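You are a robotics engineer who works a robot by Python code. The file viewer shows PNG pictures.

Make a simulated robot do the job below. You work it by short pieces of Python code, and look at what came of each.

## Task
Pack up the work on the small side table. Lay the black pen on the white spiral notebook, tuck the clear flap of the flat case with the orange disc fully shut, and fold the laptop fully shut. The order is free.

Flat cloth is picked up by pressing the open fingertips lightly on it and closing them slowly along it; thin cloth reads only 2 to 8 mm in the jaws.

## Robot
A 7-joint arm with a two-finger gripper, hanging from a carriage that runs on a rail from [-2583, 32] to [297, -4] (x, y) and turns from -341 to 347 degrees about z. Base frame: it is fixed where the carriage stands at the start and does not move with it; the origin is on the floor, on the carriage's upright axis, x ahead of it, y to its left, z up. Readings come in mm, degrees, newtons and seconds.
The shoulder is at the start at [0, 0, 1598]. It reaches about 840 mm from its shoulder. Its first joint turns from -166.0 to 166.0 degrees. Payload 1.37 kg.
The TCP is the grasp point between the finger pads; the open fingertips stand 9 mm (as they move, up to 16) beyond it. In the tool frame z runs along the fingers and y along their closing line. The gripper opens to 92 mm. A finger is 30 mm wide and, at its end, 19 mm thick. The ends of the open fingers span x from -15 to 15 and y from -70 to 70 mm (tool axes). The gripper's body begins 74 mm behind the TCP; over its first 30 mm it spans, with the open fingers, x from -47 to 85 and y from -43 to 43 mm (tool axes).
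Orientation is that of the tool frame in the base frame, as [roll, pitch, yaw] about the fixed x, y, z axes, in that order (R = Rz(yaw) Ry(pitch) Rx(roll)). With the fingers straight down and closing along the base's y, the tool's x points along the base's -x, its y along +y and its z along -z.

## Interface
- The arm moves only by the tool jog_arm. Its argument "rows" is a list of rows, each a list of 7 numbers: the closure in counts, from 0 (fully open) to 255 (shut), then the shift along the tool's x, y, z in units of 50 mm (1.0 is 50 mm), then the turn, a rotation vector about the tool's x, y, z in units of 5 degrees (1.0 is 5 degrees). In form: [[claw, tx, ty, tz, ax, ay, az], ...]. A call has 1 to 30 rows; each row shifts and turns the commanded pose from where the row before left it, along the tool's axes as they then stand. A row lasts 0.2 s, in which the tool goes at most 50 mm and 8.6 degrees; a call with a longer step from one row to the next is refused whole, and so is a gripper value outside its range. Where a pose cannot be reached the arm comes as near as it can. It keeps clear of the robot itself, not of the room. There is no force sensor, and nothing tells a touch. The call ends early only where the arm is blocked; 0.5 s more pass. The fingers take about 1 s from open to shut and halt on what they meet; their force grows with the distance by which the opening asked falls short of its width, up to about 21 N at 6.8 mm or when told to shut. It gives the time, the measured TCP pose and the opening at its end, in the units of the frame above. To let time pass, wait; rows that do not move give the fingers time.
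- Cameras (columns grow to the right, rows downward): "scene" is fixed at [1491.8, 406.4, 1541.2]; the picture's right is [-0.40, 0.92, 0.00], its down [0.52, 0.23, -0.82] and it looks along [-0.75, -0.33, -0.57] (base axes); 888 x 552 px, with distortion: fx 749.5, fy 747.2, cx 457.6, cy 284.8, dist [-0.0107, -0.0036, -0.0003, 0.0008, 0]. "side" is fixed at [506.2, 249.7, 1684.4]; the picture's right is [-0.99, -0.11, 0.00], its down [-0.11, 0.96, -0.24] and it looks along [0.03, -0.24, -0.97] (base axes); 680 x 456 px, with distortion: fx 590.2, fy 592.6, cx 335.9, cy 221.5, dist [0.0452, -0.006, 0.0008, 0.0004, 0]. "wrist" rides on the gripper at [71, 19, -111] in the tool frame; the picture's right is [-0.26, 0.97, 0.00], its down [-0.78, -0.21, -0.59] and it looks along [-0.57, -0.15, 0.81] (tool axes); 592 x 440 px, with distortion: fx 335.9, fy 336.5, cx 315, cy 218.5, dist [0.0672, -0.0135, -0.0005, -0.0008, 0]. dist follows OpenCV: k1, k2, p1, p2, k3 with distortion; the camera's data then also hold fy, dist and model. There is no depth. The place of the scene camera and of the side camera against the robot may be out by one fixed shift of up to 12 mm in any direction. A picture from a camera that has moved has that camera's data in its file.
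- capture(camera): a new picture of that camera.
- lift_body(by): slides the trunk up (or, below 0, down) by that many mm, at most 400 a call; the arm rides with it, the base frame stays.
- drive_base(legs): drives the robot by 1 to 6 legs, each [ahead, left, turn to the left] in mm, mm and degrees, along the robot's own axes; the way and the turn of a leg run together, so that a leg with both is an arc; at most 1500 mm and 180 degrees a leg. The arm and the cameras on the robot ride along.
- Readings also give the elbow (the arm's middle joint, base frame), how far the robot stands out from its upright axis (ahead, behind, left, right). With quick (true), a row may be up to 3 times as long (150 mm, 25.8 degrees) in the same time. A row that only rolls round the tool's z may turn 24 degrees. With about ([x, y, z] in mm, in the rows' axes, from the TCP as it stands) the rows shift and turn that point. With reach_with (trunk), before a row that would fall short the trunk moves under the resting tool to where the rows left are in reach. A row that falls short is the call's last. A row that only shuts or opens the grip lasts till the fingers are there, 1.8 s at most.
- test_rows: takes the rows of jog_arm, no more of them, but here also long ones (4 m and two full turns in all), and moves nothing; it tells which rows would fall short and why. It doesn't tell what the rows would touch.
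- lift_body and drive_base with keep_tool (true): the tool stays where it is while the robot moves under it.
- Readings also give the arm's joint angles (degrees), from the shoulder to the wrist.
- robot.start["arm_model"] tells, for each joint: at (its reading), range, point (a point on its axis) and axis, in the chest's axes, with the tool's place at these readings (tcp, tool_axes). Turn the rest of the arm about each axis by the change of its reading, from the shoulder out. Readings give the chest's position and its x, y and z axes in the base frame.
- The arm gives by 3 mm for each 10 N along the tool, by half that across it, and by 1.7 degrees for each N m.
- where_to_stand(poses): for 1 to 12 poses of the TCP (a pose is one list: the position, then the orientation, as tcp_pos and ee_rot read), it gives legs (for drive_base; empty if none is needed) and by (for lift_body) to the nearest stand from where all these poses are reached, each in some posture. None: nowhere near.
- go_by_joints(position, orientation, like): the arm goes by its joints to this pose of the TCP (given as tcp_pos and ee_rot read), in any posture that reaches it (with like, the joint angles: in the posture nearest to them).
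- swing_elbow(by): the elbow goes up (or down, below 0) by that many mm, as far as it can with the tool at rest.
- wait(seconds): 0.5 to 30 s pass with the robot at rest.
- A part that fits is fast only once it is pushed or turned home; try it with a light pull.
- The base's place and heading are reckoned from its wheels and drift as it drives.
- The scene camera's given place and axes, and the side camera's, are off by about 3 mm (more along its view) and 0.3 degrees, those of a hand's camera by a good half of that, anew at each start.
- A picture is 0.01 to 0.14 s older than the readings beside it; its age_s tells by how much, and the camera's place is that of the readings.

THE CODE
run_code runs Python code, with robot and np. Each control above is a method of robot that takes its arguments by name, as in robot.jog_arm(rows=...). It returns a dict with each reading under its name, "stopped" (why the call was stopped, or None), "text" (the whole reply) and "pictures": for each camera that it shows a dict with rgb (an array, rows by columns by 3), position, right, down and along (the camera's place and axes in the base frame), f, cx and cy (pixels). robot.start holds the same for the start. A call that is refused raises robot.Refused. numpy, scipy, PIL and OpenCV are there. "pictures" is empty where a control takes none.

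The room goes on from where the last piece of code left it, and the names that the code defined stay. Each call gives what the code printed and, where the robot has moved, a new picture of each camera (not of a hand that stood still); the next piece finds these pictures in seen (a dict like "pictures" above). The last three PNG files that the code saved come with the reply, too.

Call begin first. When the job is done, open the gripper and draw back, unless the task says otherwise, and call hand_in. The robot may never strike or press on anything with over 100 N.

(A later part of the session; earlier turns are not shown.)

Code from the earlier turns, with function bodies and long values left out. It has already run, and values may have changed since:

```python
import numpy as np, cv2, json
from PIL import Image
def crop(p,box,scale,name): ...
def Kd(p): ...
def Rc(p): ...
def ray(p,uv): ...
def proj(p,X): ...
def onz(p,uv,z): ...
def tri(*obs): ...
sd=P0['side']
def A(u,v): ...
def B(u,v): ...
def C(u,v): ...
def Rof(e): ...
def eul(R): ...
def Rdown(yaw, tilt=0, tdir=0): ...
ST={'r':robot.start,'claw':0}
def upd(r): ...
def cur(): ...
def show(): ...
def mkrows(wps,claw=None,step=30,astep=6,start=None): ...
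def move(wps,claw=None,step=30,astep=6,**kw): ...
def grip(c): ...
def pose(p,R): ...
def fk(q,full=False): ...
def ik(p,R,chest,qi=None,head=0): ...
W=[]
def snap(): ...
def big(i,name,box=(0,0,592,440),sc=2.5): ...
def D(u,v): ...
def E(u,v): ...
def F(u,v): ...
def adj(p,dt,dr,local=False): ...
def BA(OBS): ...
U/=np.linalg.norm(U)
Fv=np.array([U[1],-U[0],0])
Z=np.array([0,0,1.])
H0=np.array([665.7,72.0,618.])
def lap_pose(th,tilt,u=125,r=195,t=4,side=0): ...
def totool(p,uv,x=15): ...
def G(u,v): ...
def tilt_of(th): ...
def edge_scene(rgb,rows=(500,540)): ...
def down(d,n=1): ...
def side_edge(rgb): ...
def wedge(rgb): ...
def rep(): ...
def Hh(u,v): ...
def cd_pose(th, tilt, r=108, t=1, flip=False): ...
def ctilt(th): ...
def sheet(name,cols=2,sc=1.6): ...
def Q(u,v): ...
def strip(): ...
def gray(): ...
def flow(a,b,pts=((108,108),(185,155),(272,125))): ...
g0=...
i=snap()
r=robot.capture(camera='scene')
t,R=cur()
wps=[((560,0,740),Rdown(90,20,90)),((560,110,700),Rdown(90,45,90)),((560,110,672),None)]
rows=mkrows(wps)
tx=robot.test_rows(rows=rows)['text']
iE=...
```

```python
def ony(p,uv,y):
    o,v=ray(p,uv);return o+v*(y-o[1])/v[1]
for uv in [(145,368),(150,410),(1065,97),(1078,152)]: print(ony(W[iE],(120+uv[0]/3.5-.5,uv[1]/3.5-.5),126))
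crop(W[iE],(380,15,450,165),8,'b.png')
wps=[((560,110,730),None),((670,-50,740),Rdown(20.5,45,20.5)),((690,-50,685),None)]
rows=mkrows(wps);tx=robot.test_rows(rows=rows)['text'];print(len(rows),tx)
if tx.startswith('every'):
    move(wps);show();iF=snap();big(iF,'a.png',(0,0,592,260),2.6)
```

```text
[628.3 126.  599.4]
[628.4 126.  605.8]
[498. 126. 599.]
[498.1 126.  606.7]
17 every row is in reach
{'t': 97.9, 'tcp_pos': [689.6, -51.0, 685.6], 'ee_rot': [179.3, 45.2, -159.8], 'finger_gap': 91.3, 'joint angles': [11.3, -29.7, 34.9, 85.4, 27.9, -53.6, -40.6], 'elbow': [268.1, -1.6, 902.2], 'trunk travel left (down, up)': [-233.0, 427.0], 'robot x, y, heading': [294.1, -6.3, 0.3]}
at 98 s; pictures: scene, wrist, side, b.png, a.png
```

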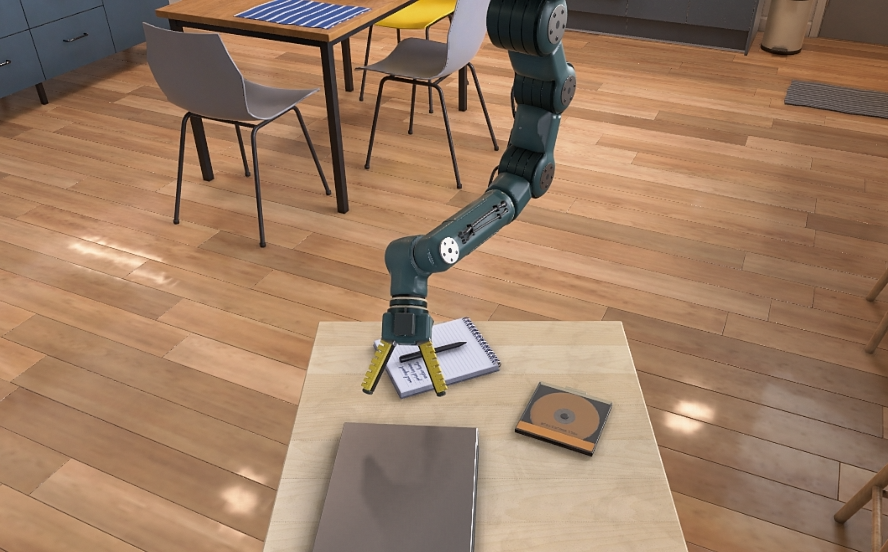

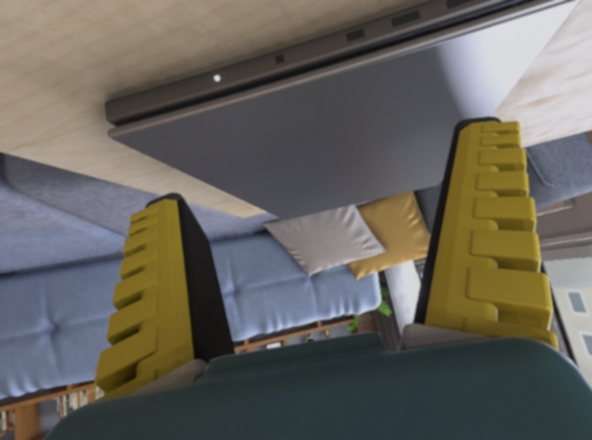

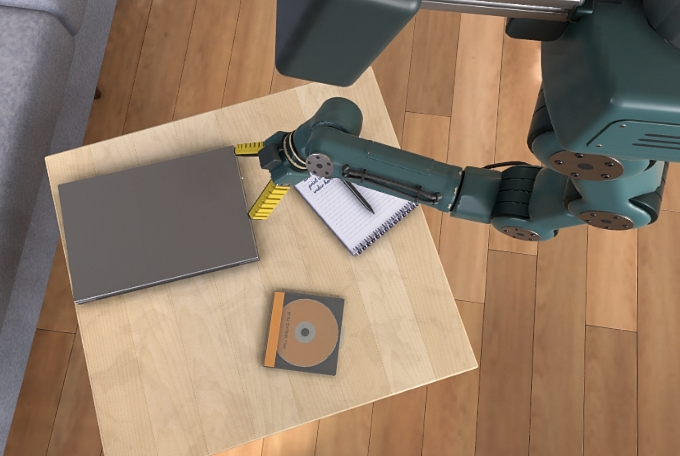

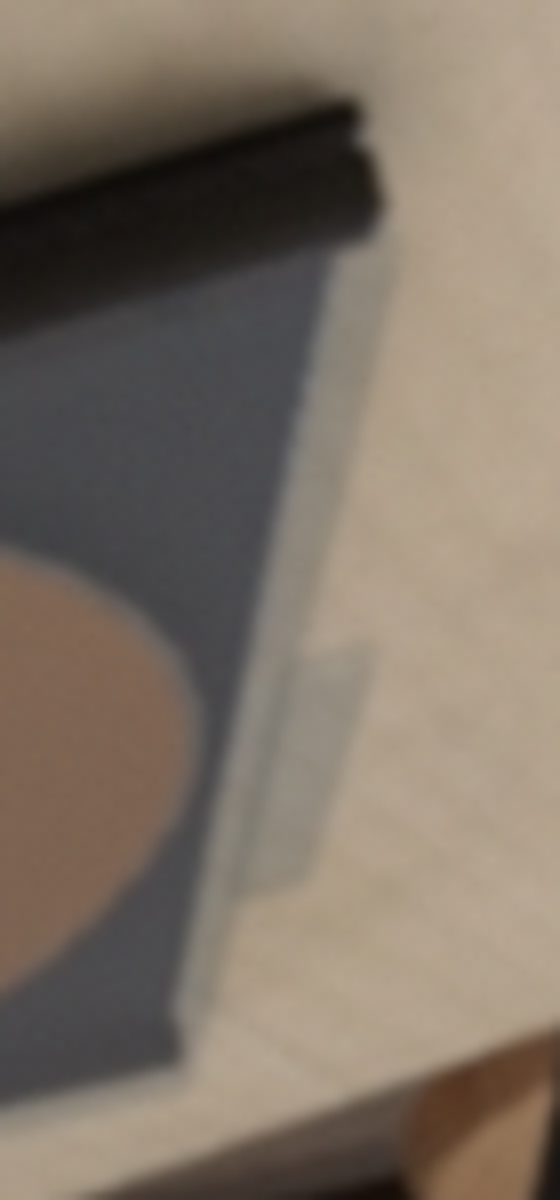

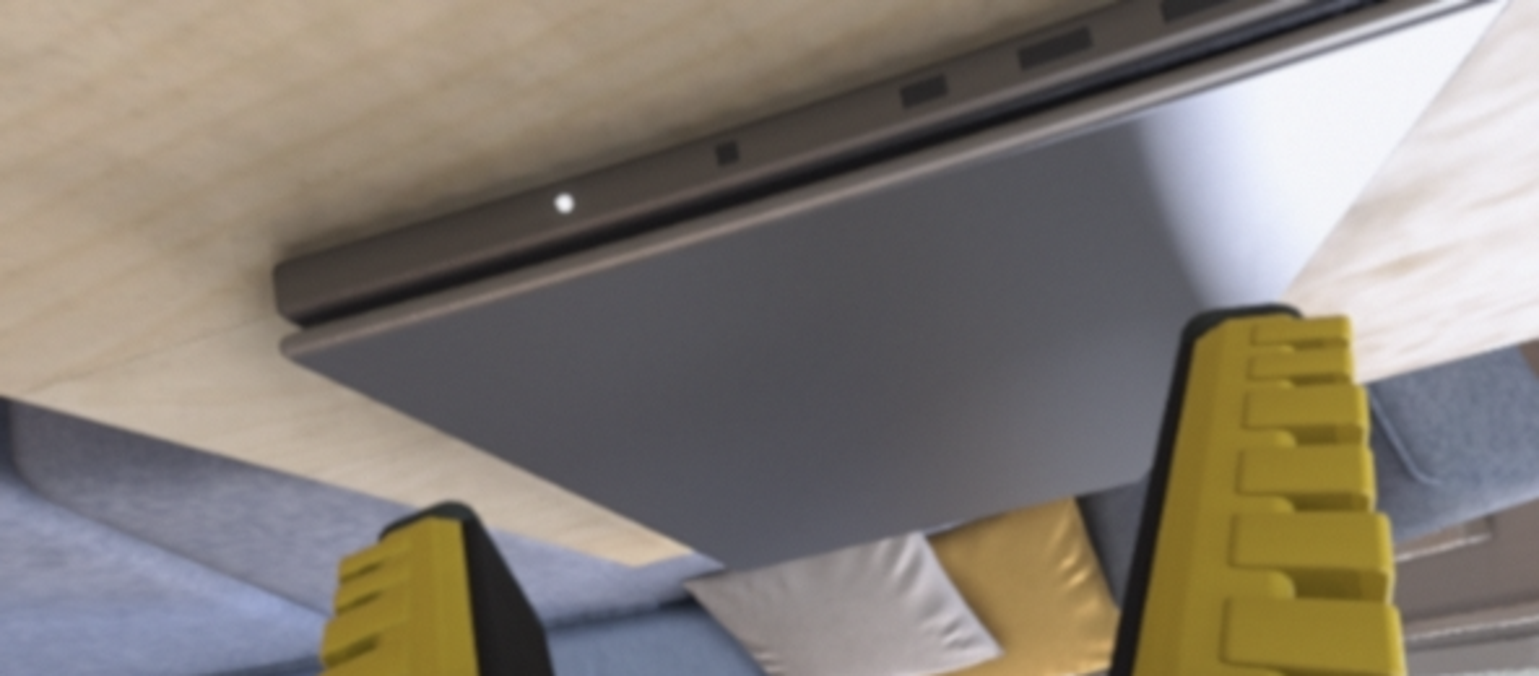

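```python
def onU(p,uv):
    o,v=ray(p,uv);return o+v*((H0-o)@U)/(v@U)
g=cv2.cvtColor(W[iF]['rgb'],cv2.COLOR_RGB2GRAY).astype(np.float32)
ss=np.arange(-5,235,0.25);zz=np.arange(635,592,-0.25)
S,ZZ=np.meshgrid(ss,zz);Pts=np.array([H0[0],H0[1],0])+S[...,None]*Fv+ZZ[...,None]*Z
uv=proj(W[iF],Pts.reshape(-1,3)).reshape(*S.shape,2).astype(np.float32)
im=cv2.remap(W[iF]['rgb'],uv[...,0],uv[...,1],cv2.INTER_CUBIC)
Image.fromarray(im).resize((1440,516)).save('a.png')
gi=cv2.remap(g,uv[...,0],uv[...,1],cv2.INTER_CUBIC)
for s0 in [50,80,110,140,170,200,212]:
    k=np.searchsorted(ss,s0);pr=gi[:,k-12:k+12].mean(1);m=(zz>612)&(zz<626);j=np.where(m)[0][pr[m].argmin()];d=np.gradient(pr)
    up=j-24+np.argmin(d[j-24:j]);lo=j+np.argmax(d[j:j+24]);print(s0,'lid underside',zz[up],'base top',zz[lo])
```

```text
50 lid underside 621.5 base top 612.0
80 lid underside 616.25 base top 611.75
110 lid underside 616.25 base top 612.0
140 lid underside 616.25 base top 612.0
170 lid underside 616.25 base top 612.0
200 lid underside 616.25 base top 612.25
212 lid underside 616.0 base top 612.25
at 98 s; pictures: a.png
```

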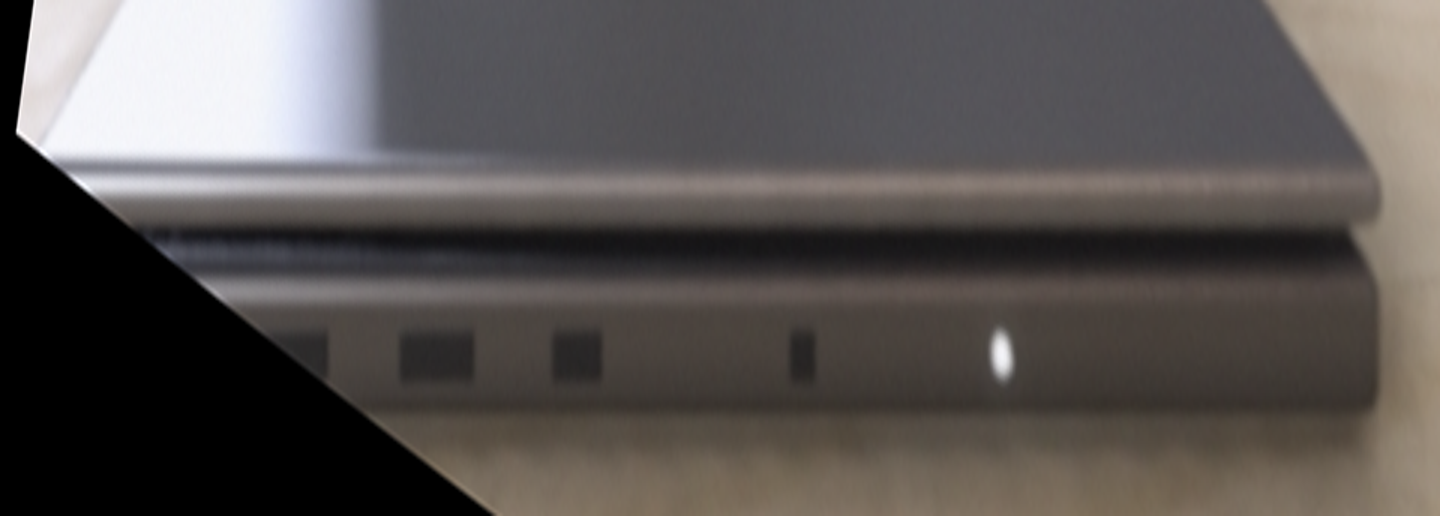

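```python
xs=np.arange(640,485,-0.125);zz=np.arange(620,592,-0.125);XX,ZZ=np.meshgrid(xs,zz)
Pts=np.stack([XX,np.full_like(XX,126.),ZZ],-1);uv=proj(W[iE],Pts.reshape(-1,3)).reshape(*XX.shape,2).astype(np.float32)
im=cv2.remap(W[iE]['rgb'],uv[...,0],uv[...,1],cv2.INTER_CUBIC);im=(255*(im/255.)**0.6).astype(np.uint8)
Image.fromarray(im).resize((1240,448)).save('a.png')
wps=[((680,-50,760),None),((560,-100,790),Rdown(0))]
rows=mkrows(wps);tx=robot.test_rows(rows=rows)['text'];print(len(rows),tx)
if tx.startswith('every'):
    move(wps);upd(robot.lift_body(by=300));upd(robot.drive_base(legs=[[-280,3,0]]));upd(robot.wait(seconds=3));show()
    p=robot.capture(camera='side')['pictures']['side']
    Image.fromarray(np.hstack([sd['rgb'][50:420,20:500],p['rgb'][50:420,20:500]])).resize((1536,592),Image.BICUBIC).save('b.png');print(side_edge(p['rgb']))
```

```text
12 every row is in reach
{'t': 110.0, 'tcp_pos': [282.5, -94.2, 1090.0], 'ee_rot': [-179.7, -0.1, 179.8], 'finger_gap': 91.3, 'joint angles': [7.1, -36.6, 57.0, 92.2, -0.3, -112.7, -6.9], 'elbow': [12.3, 1.9, 1232.8], 'trunk travel left (down, up)': [-531.0, 129.0], 'robot x, y, heading': [17.0, 4.1, -0.0]}
61.18184616432057
at 110 s; pictures: scene, wrist, side, a.png, b.png
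```

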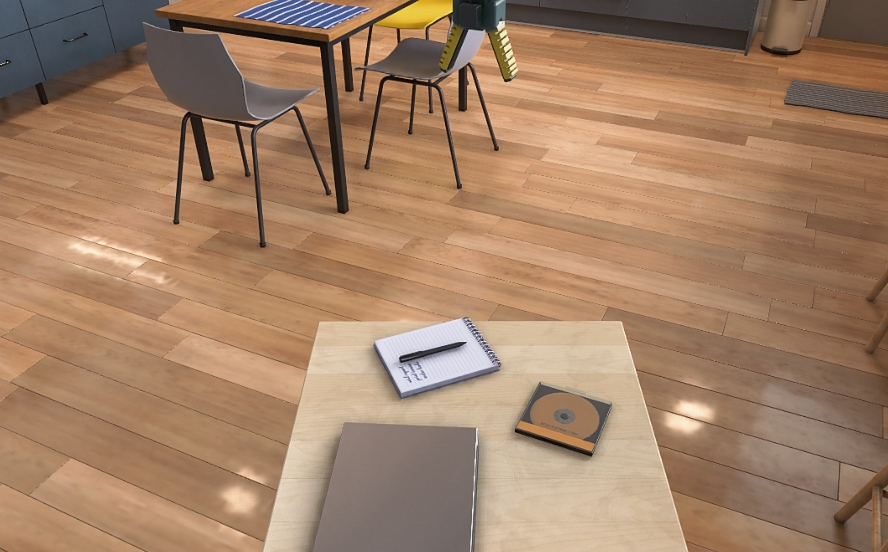

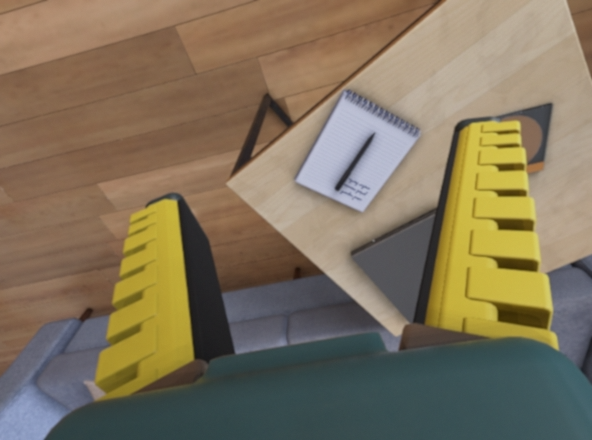

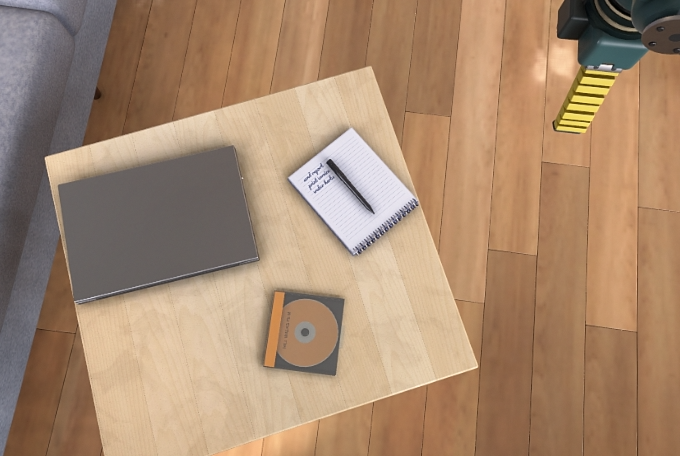

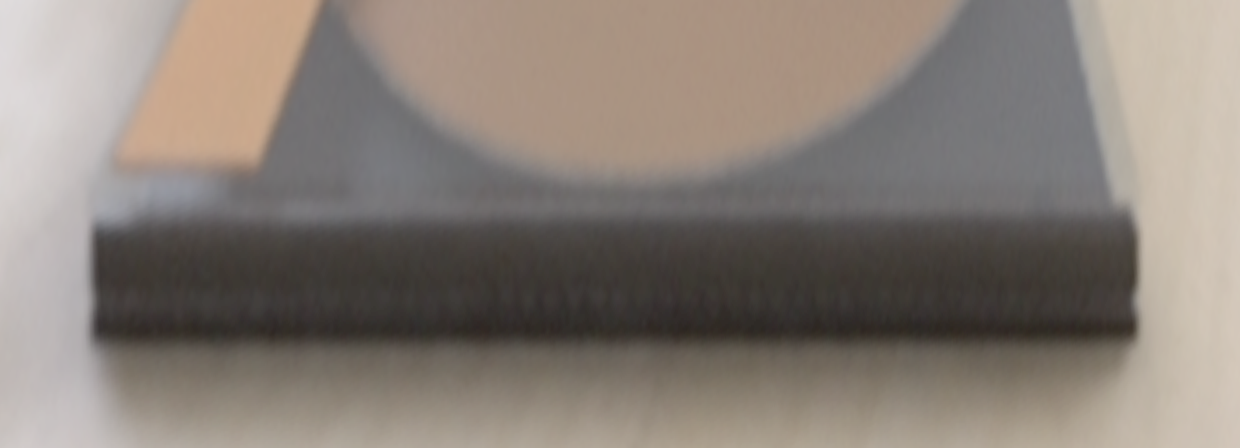

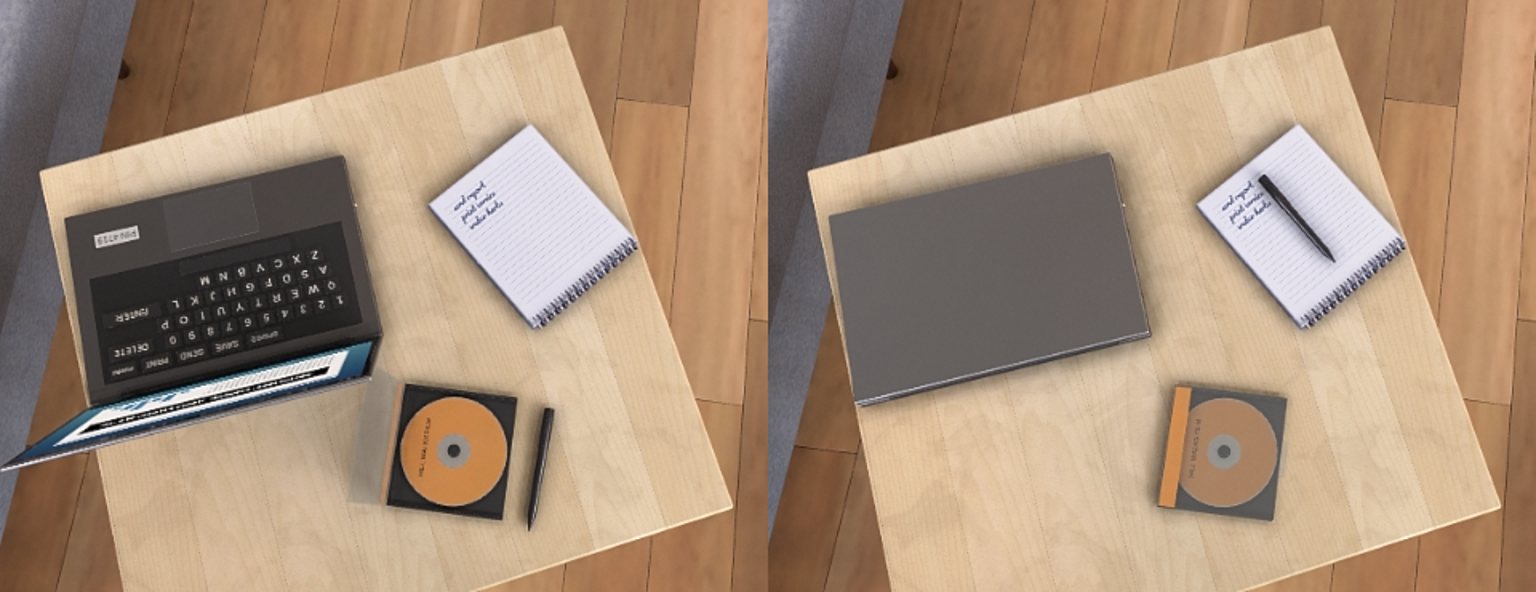

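Request:
hand_in()

```text
Handed in.
```

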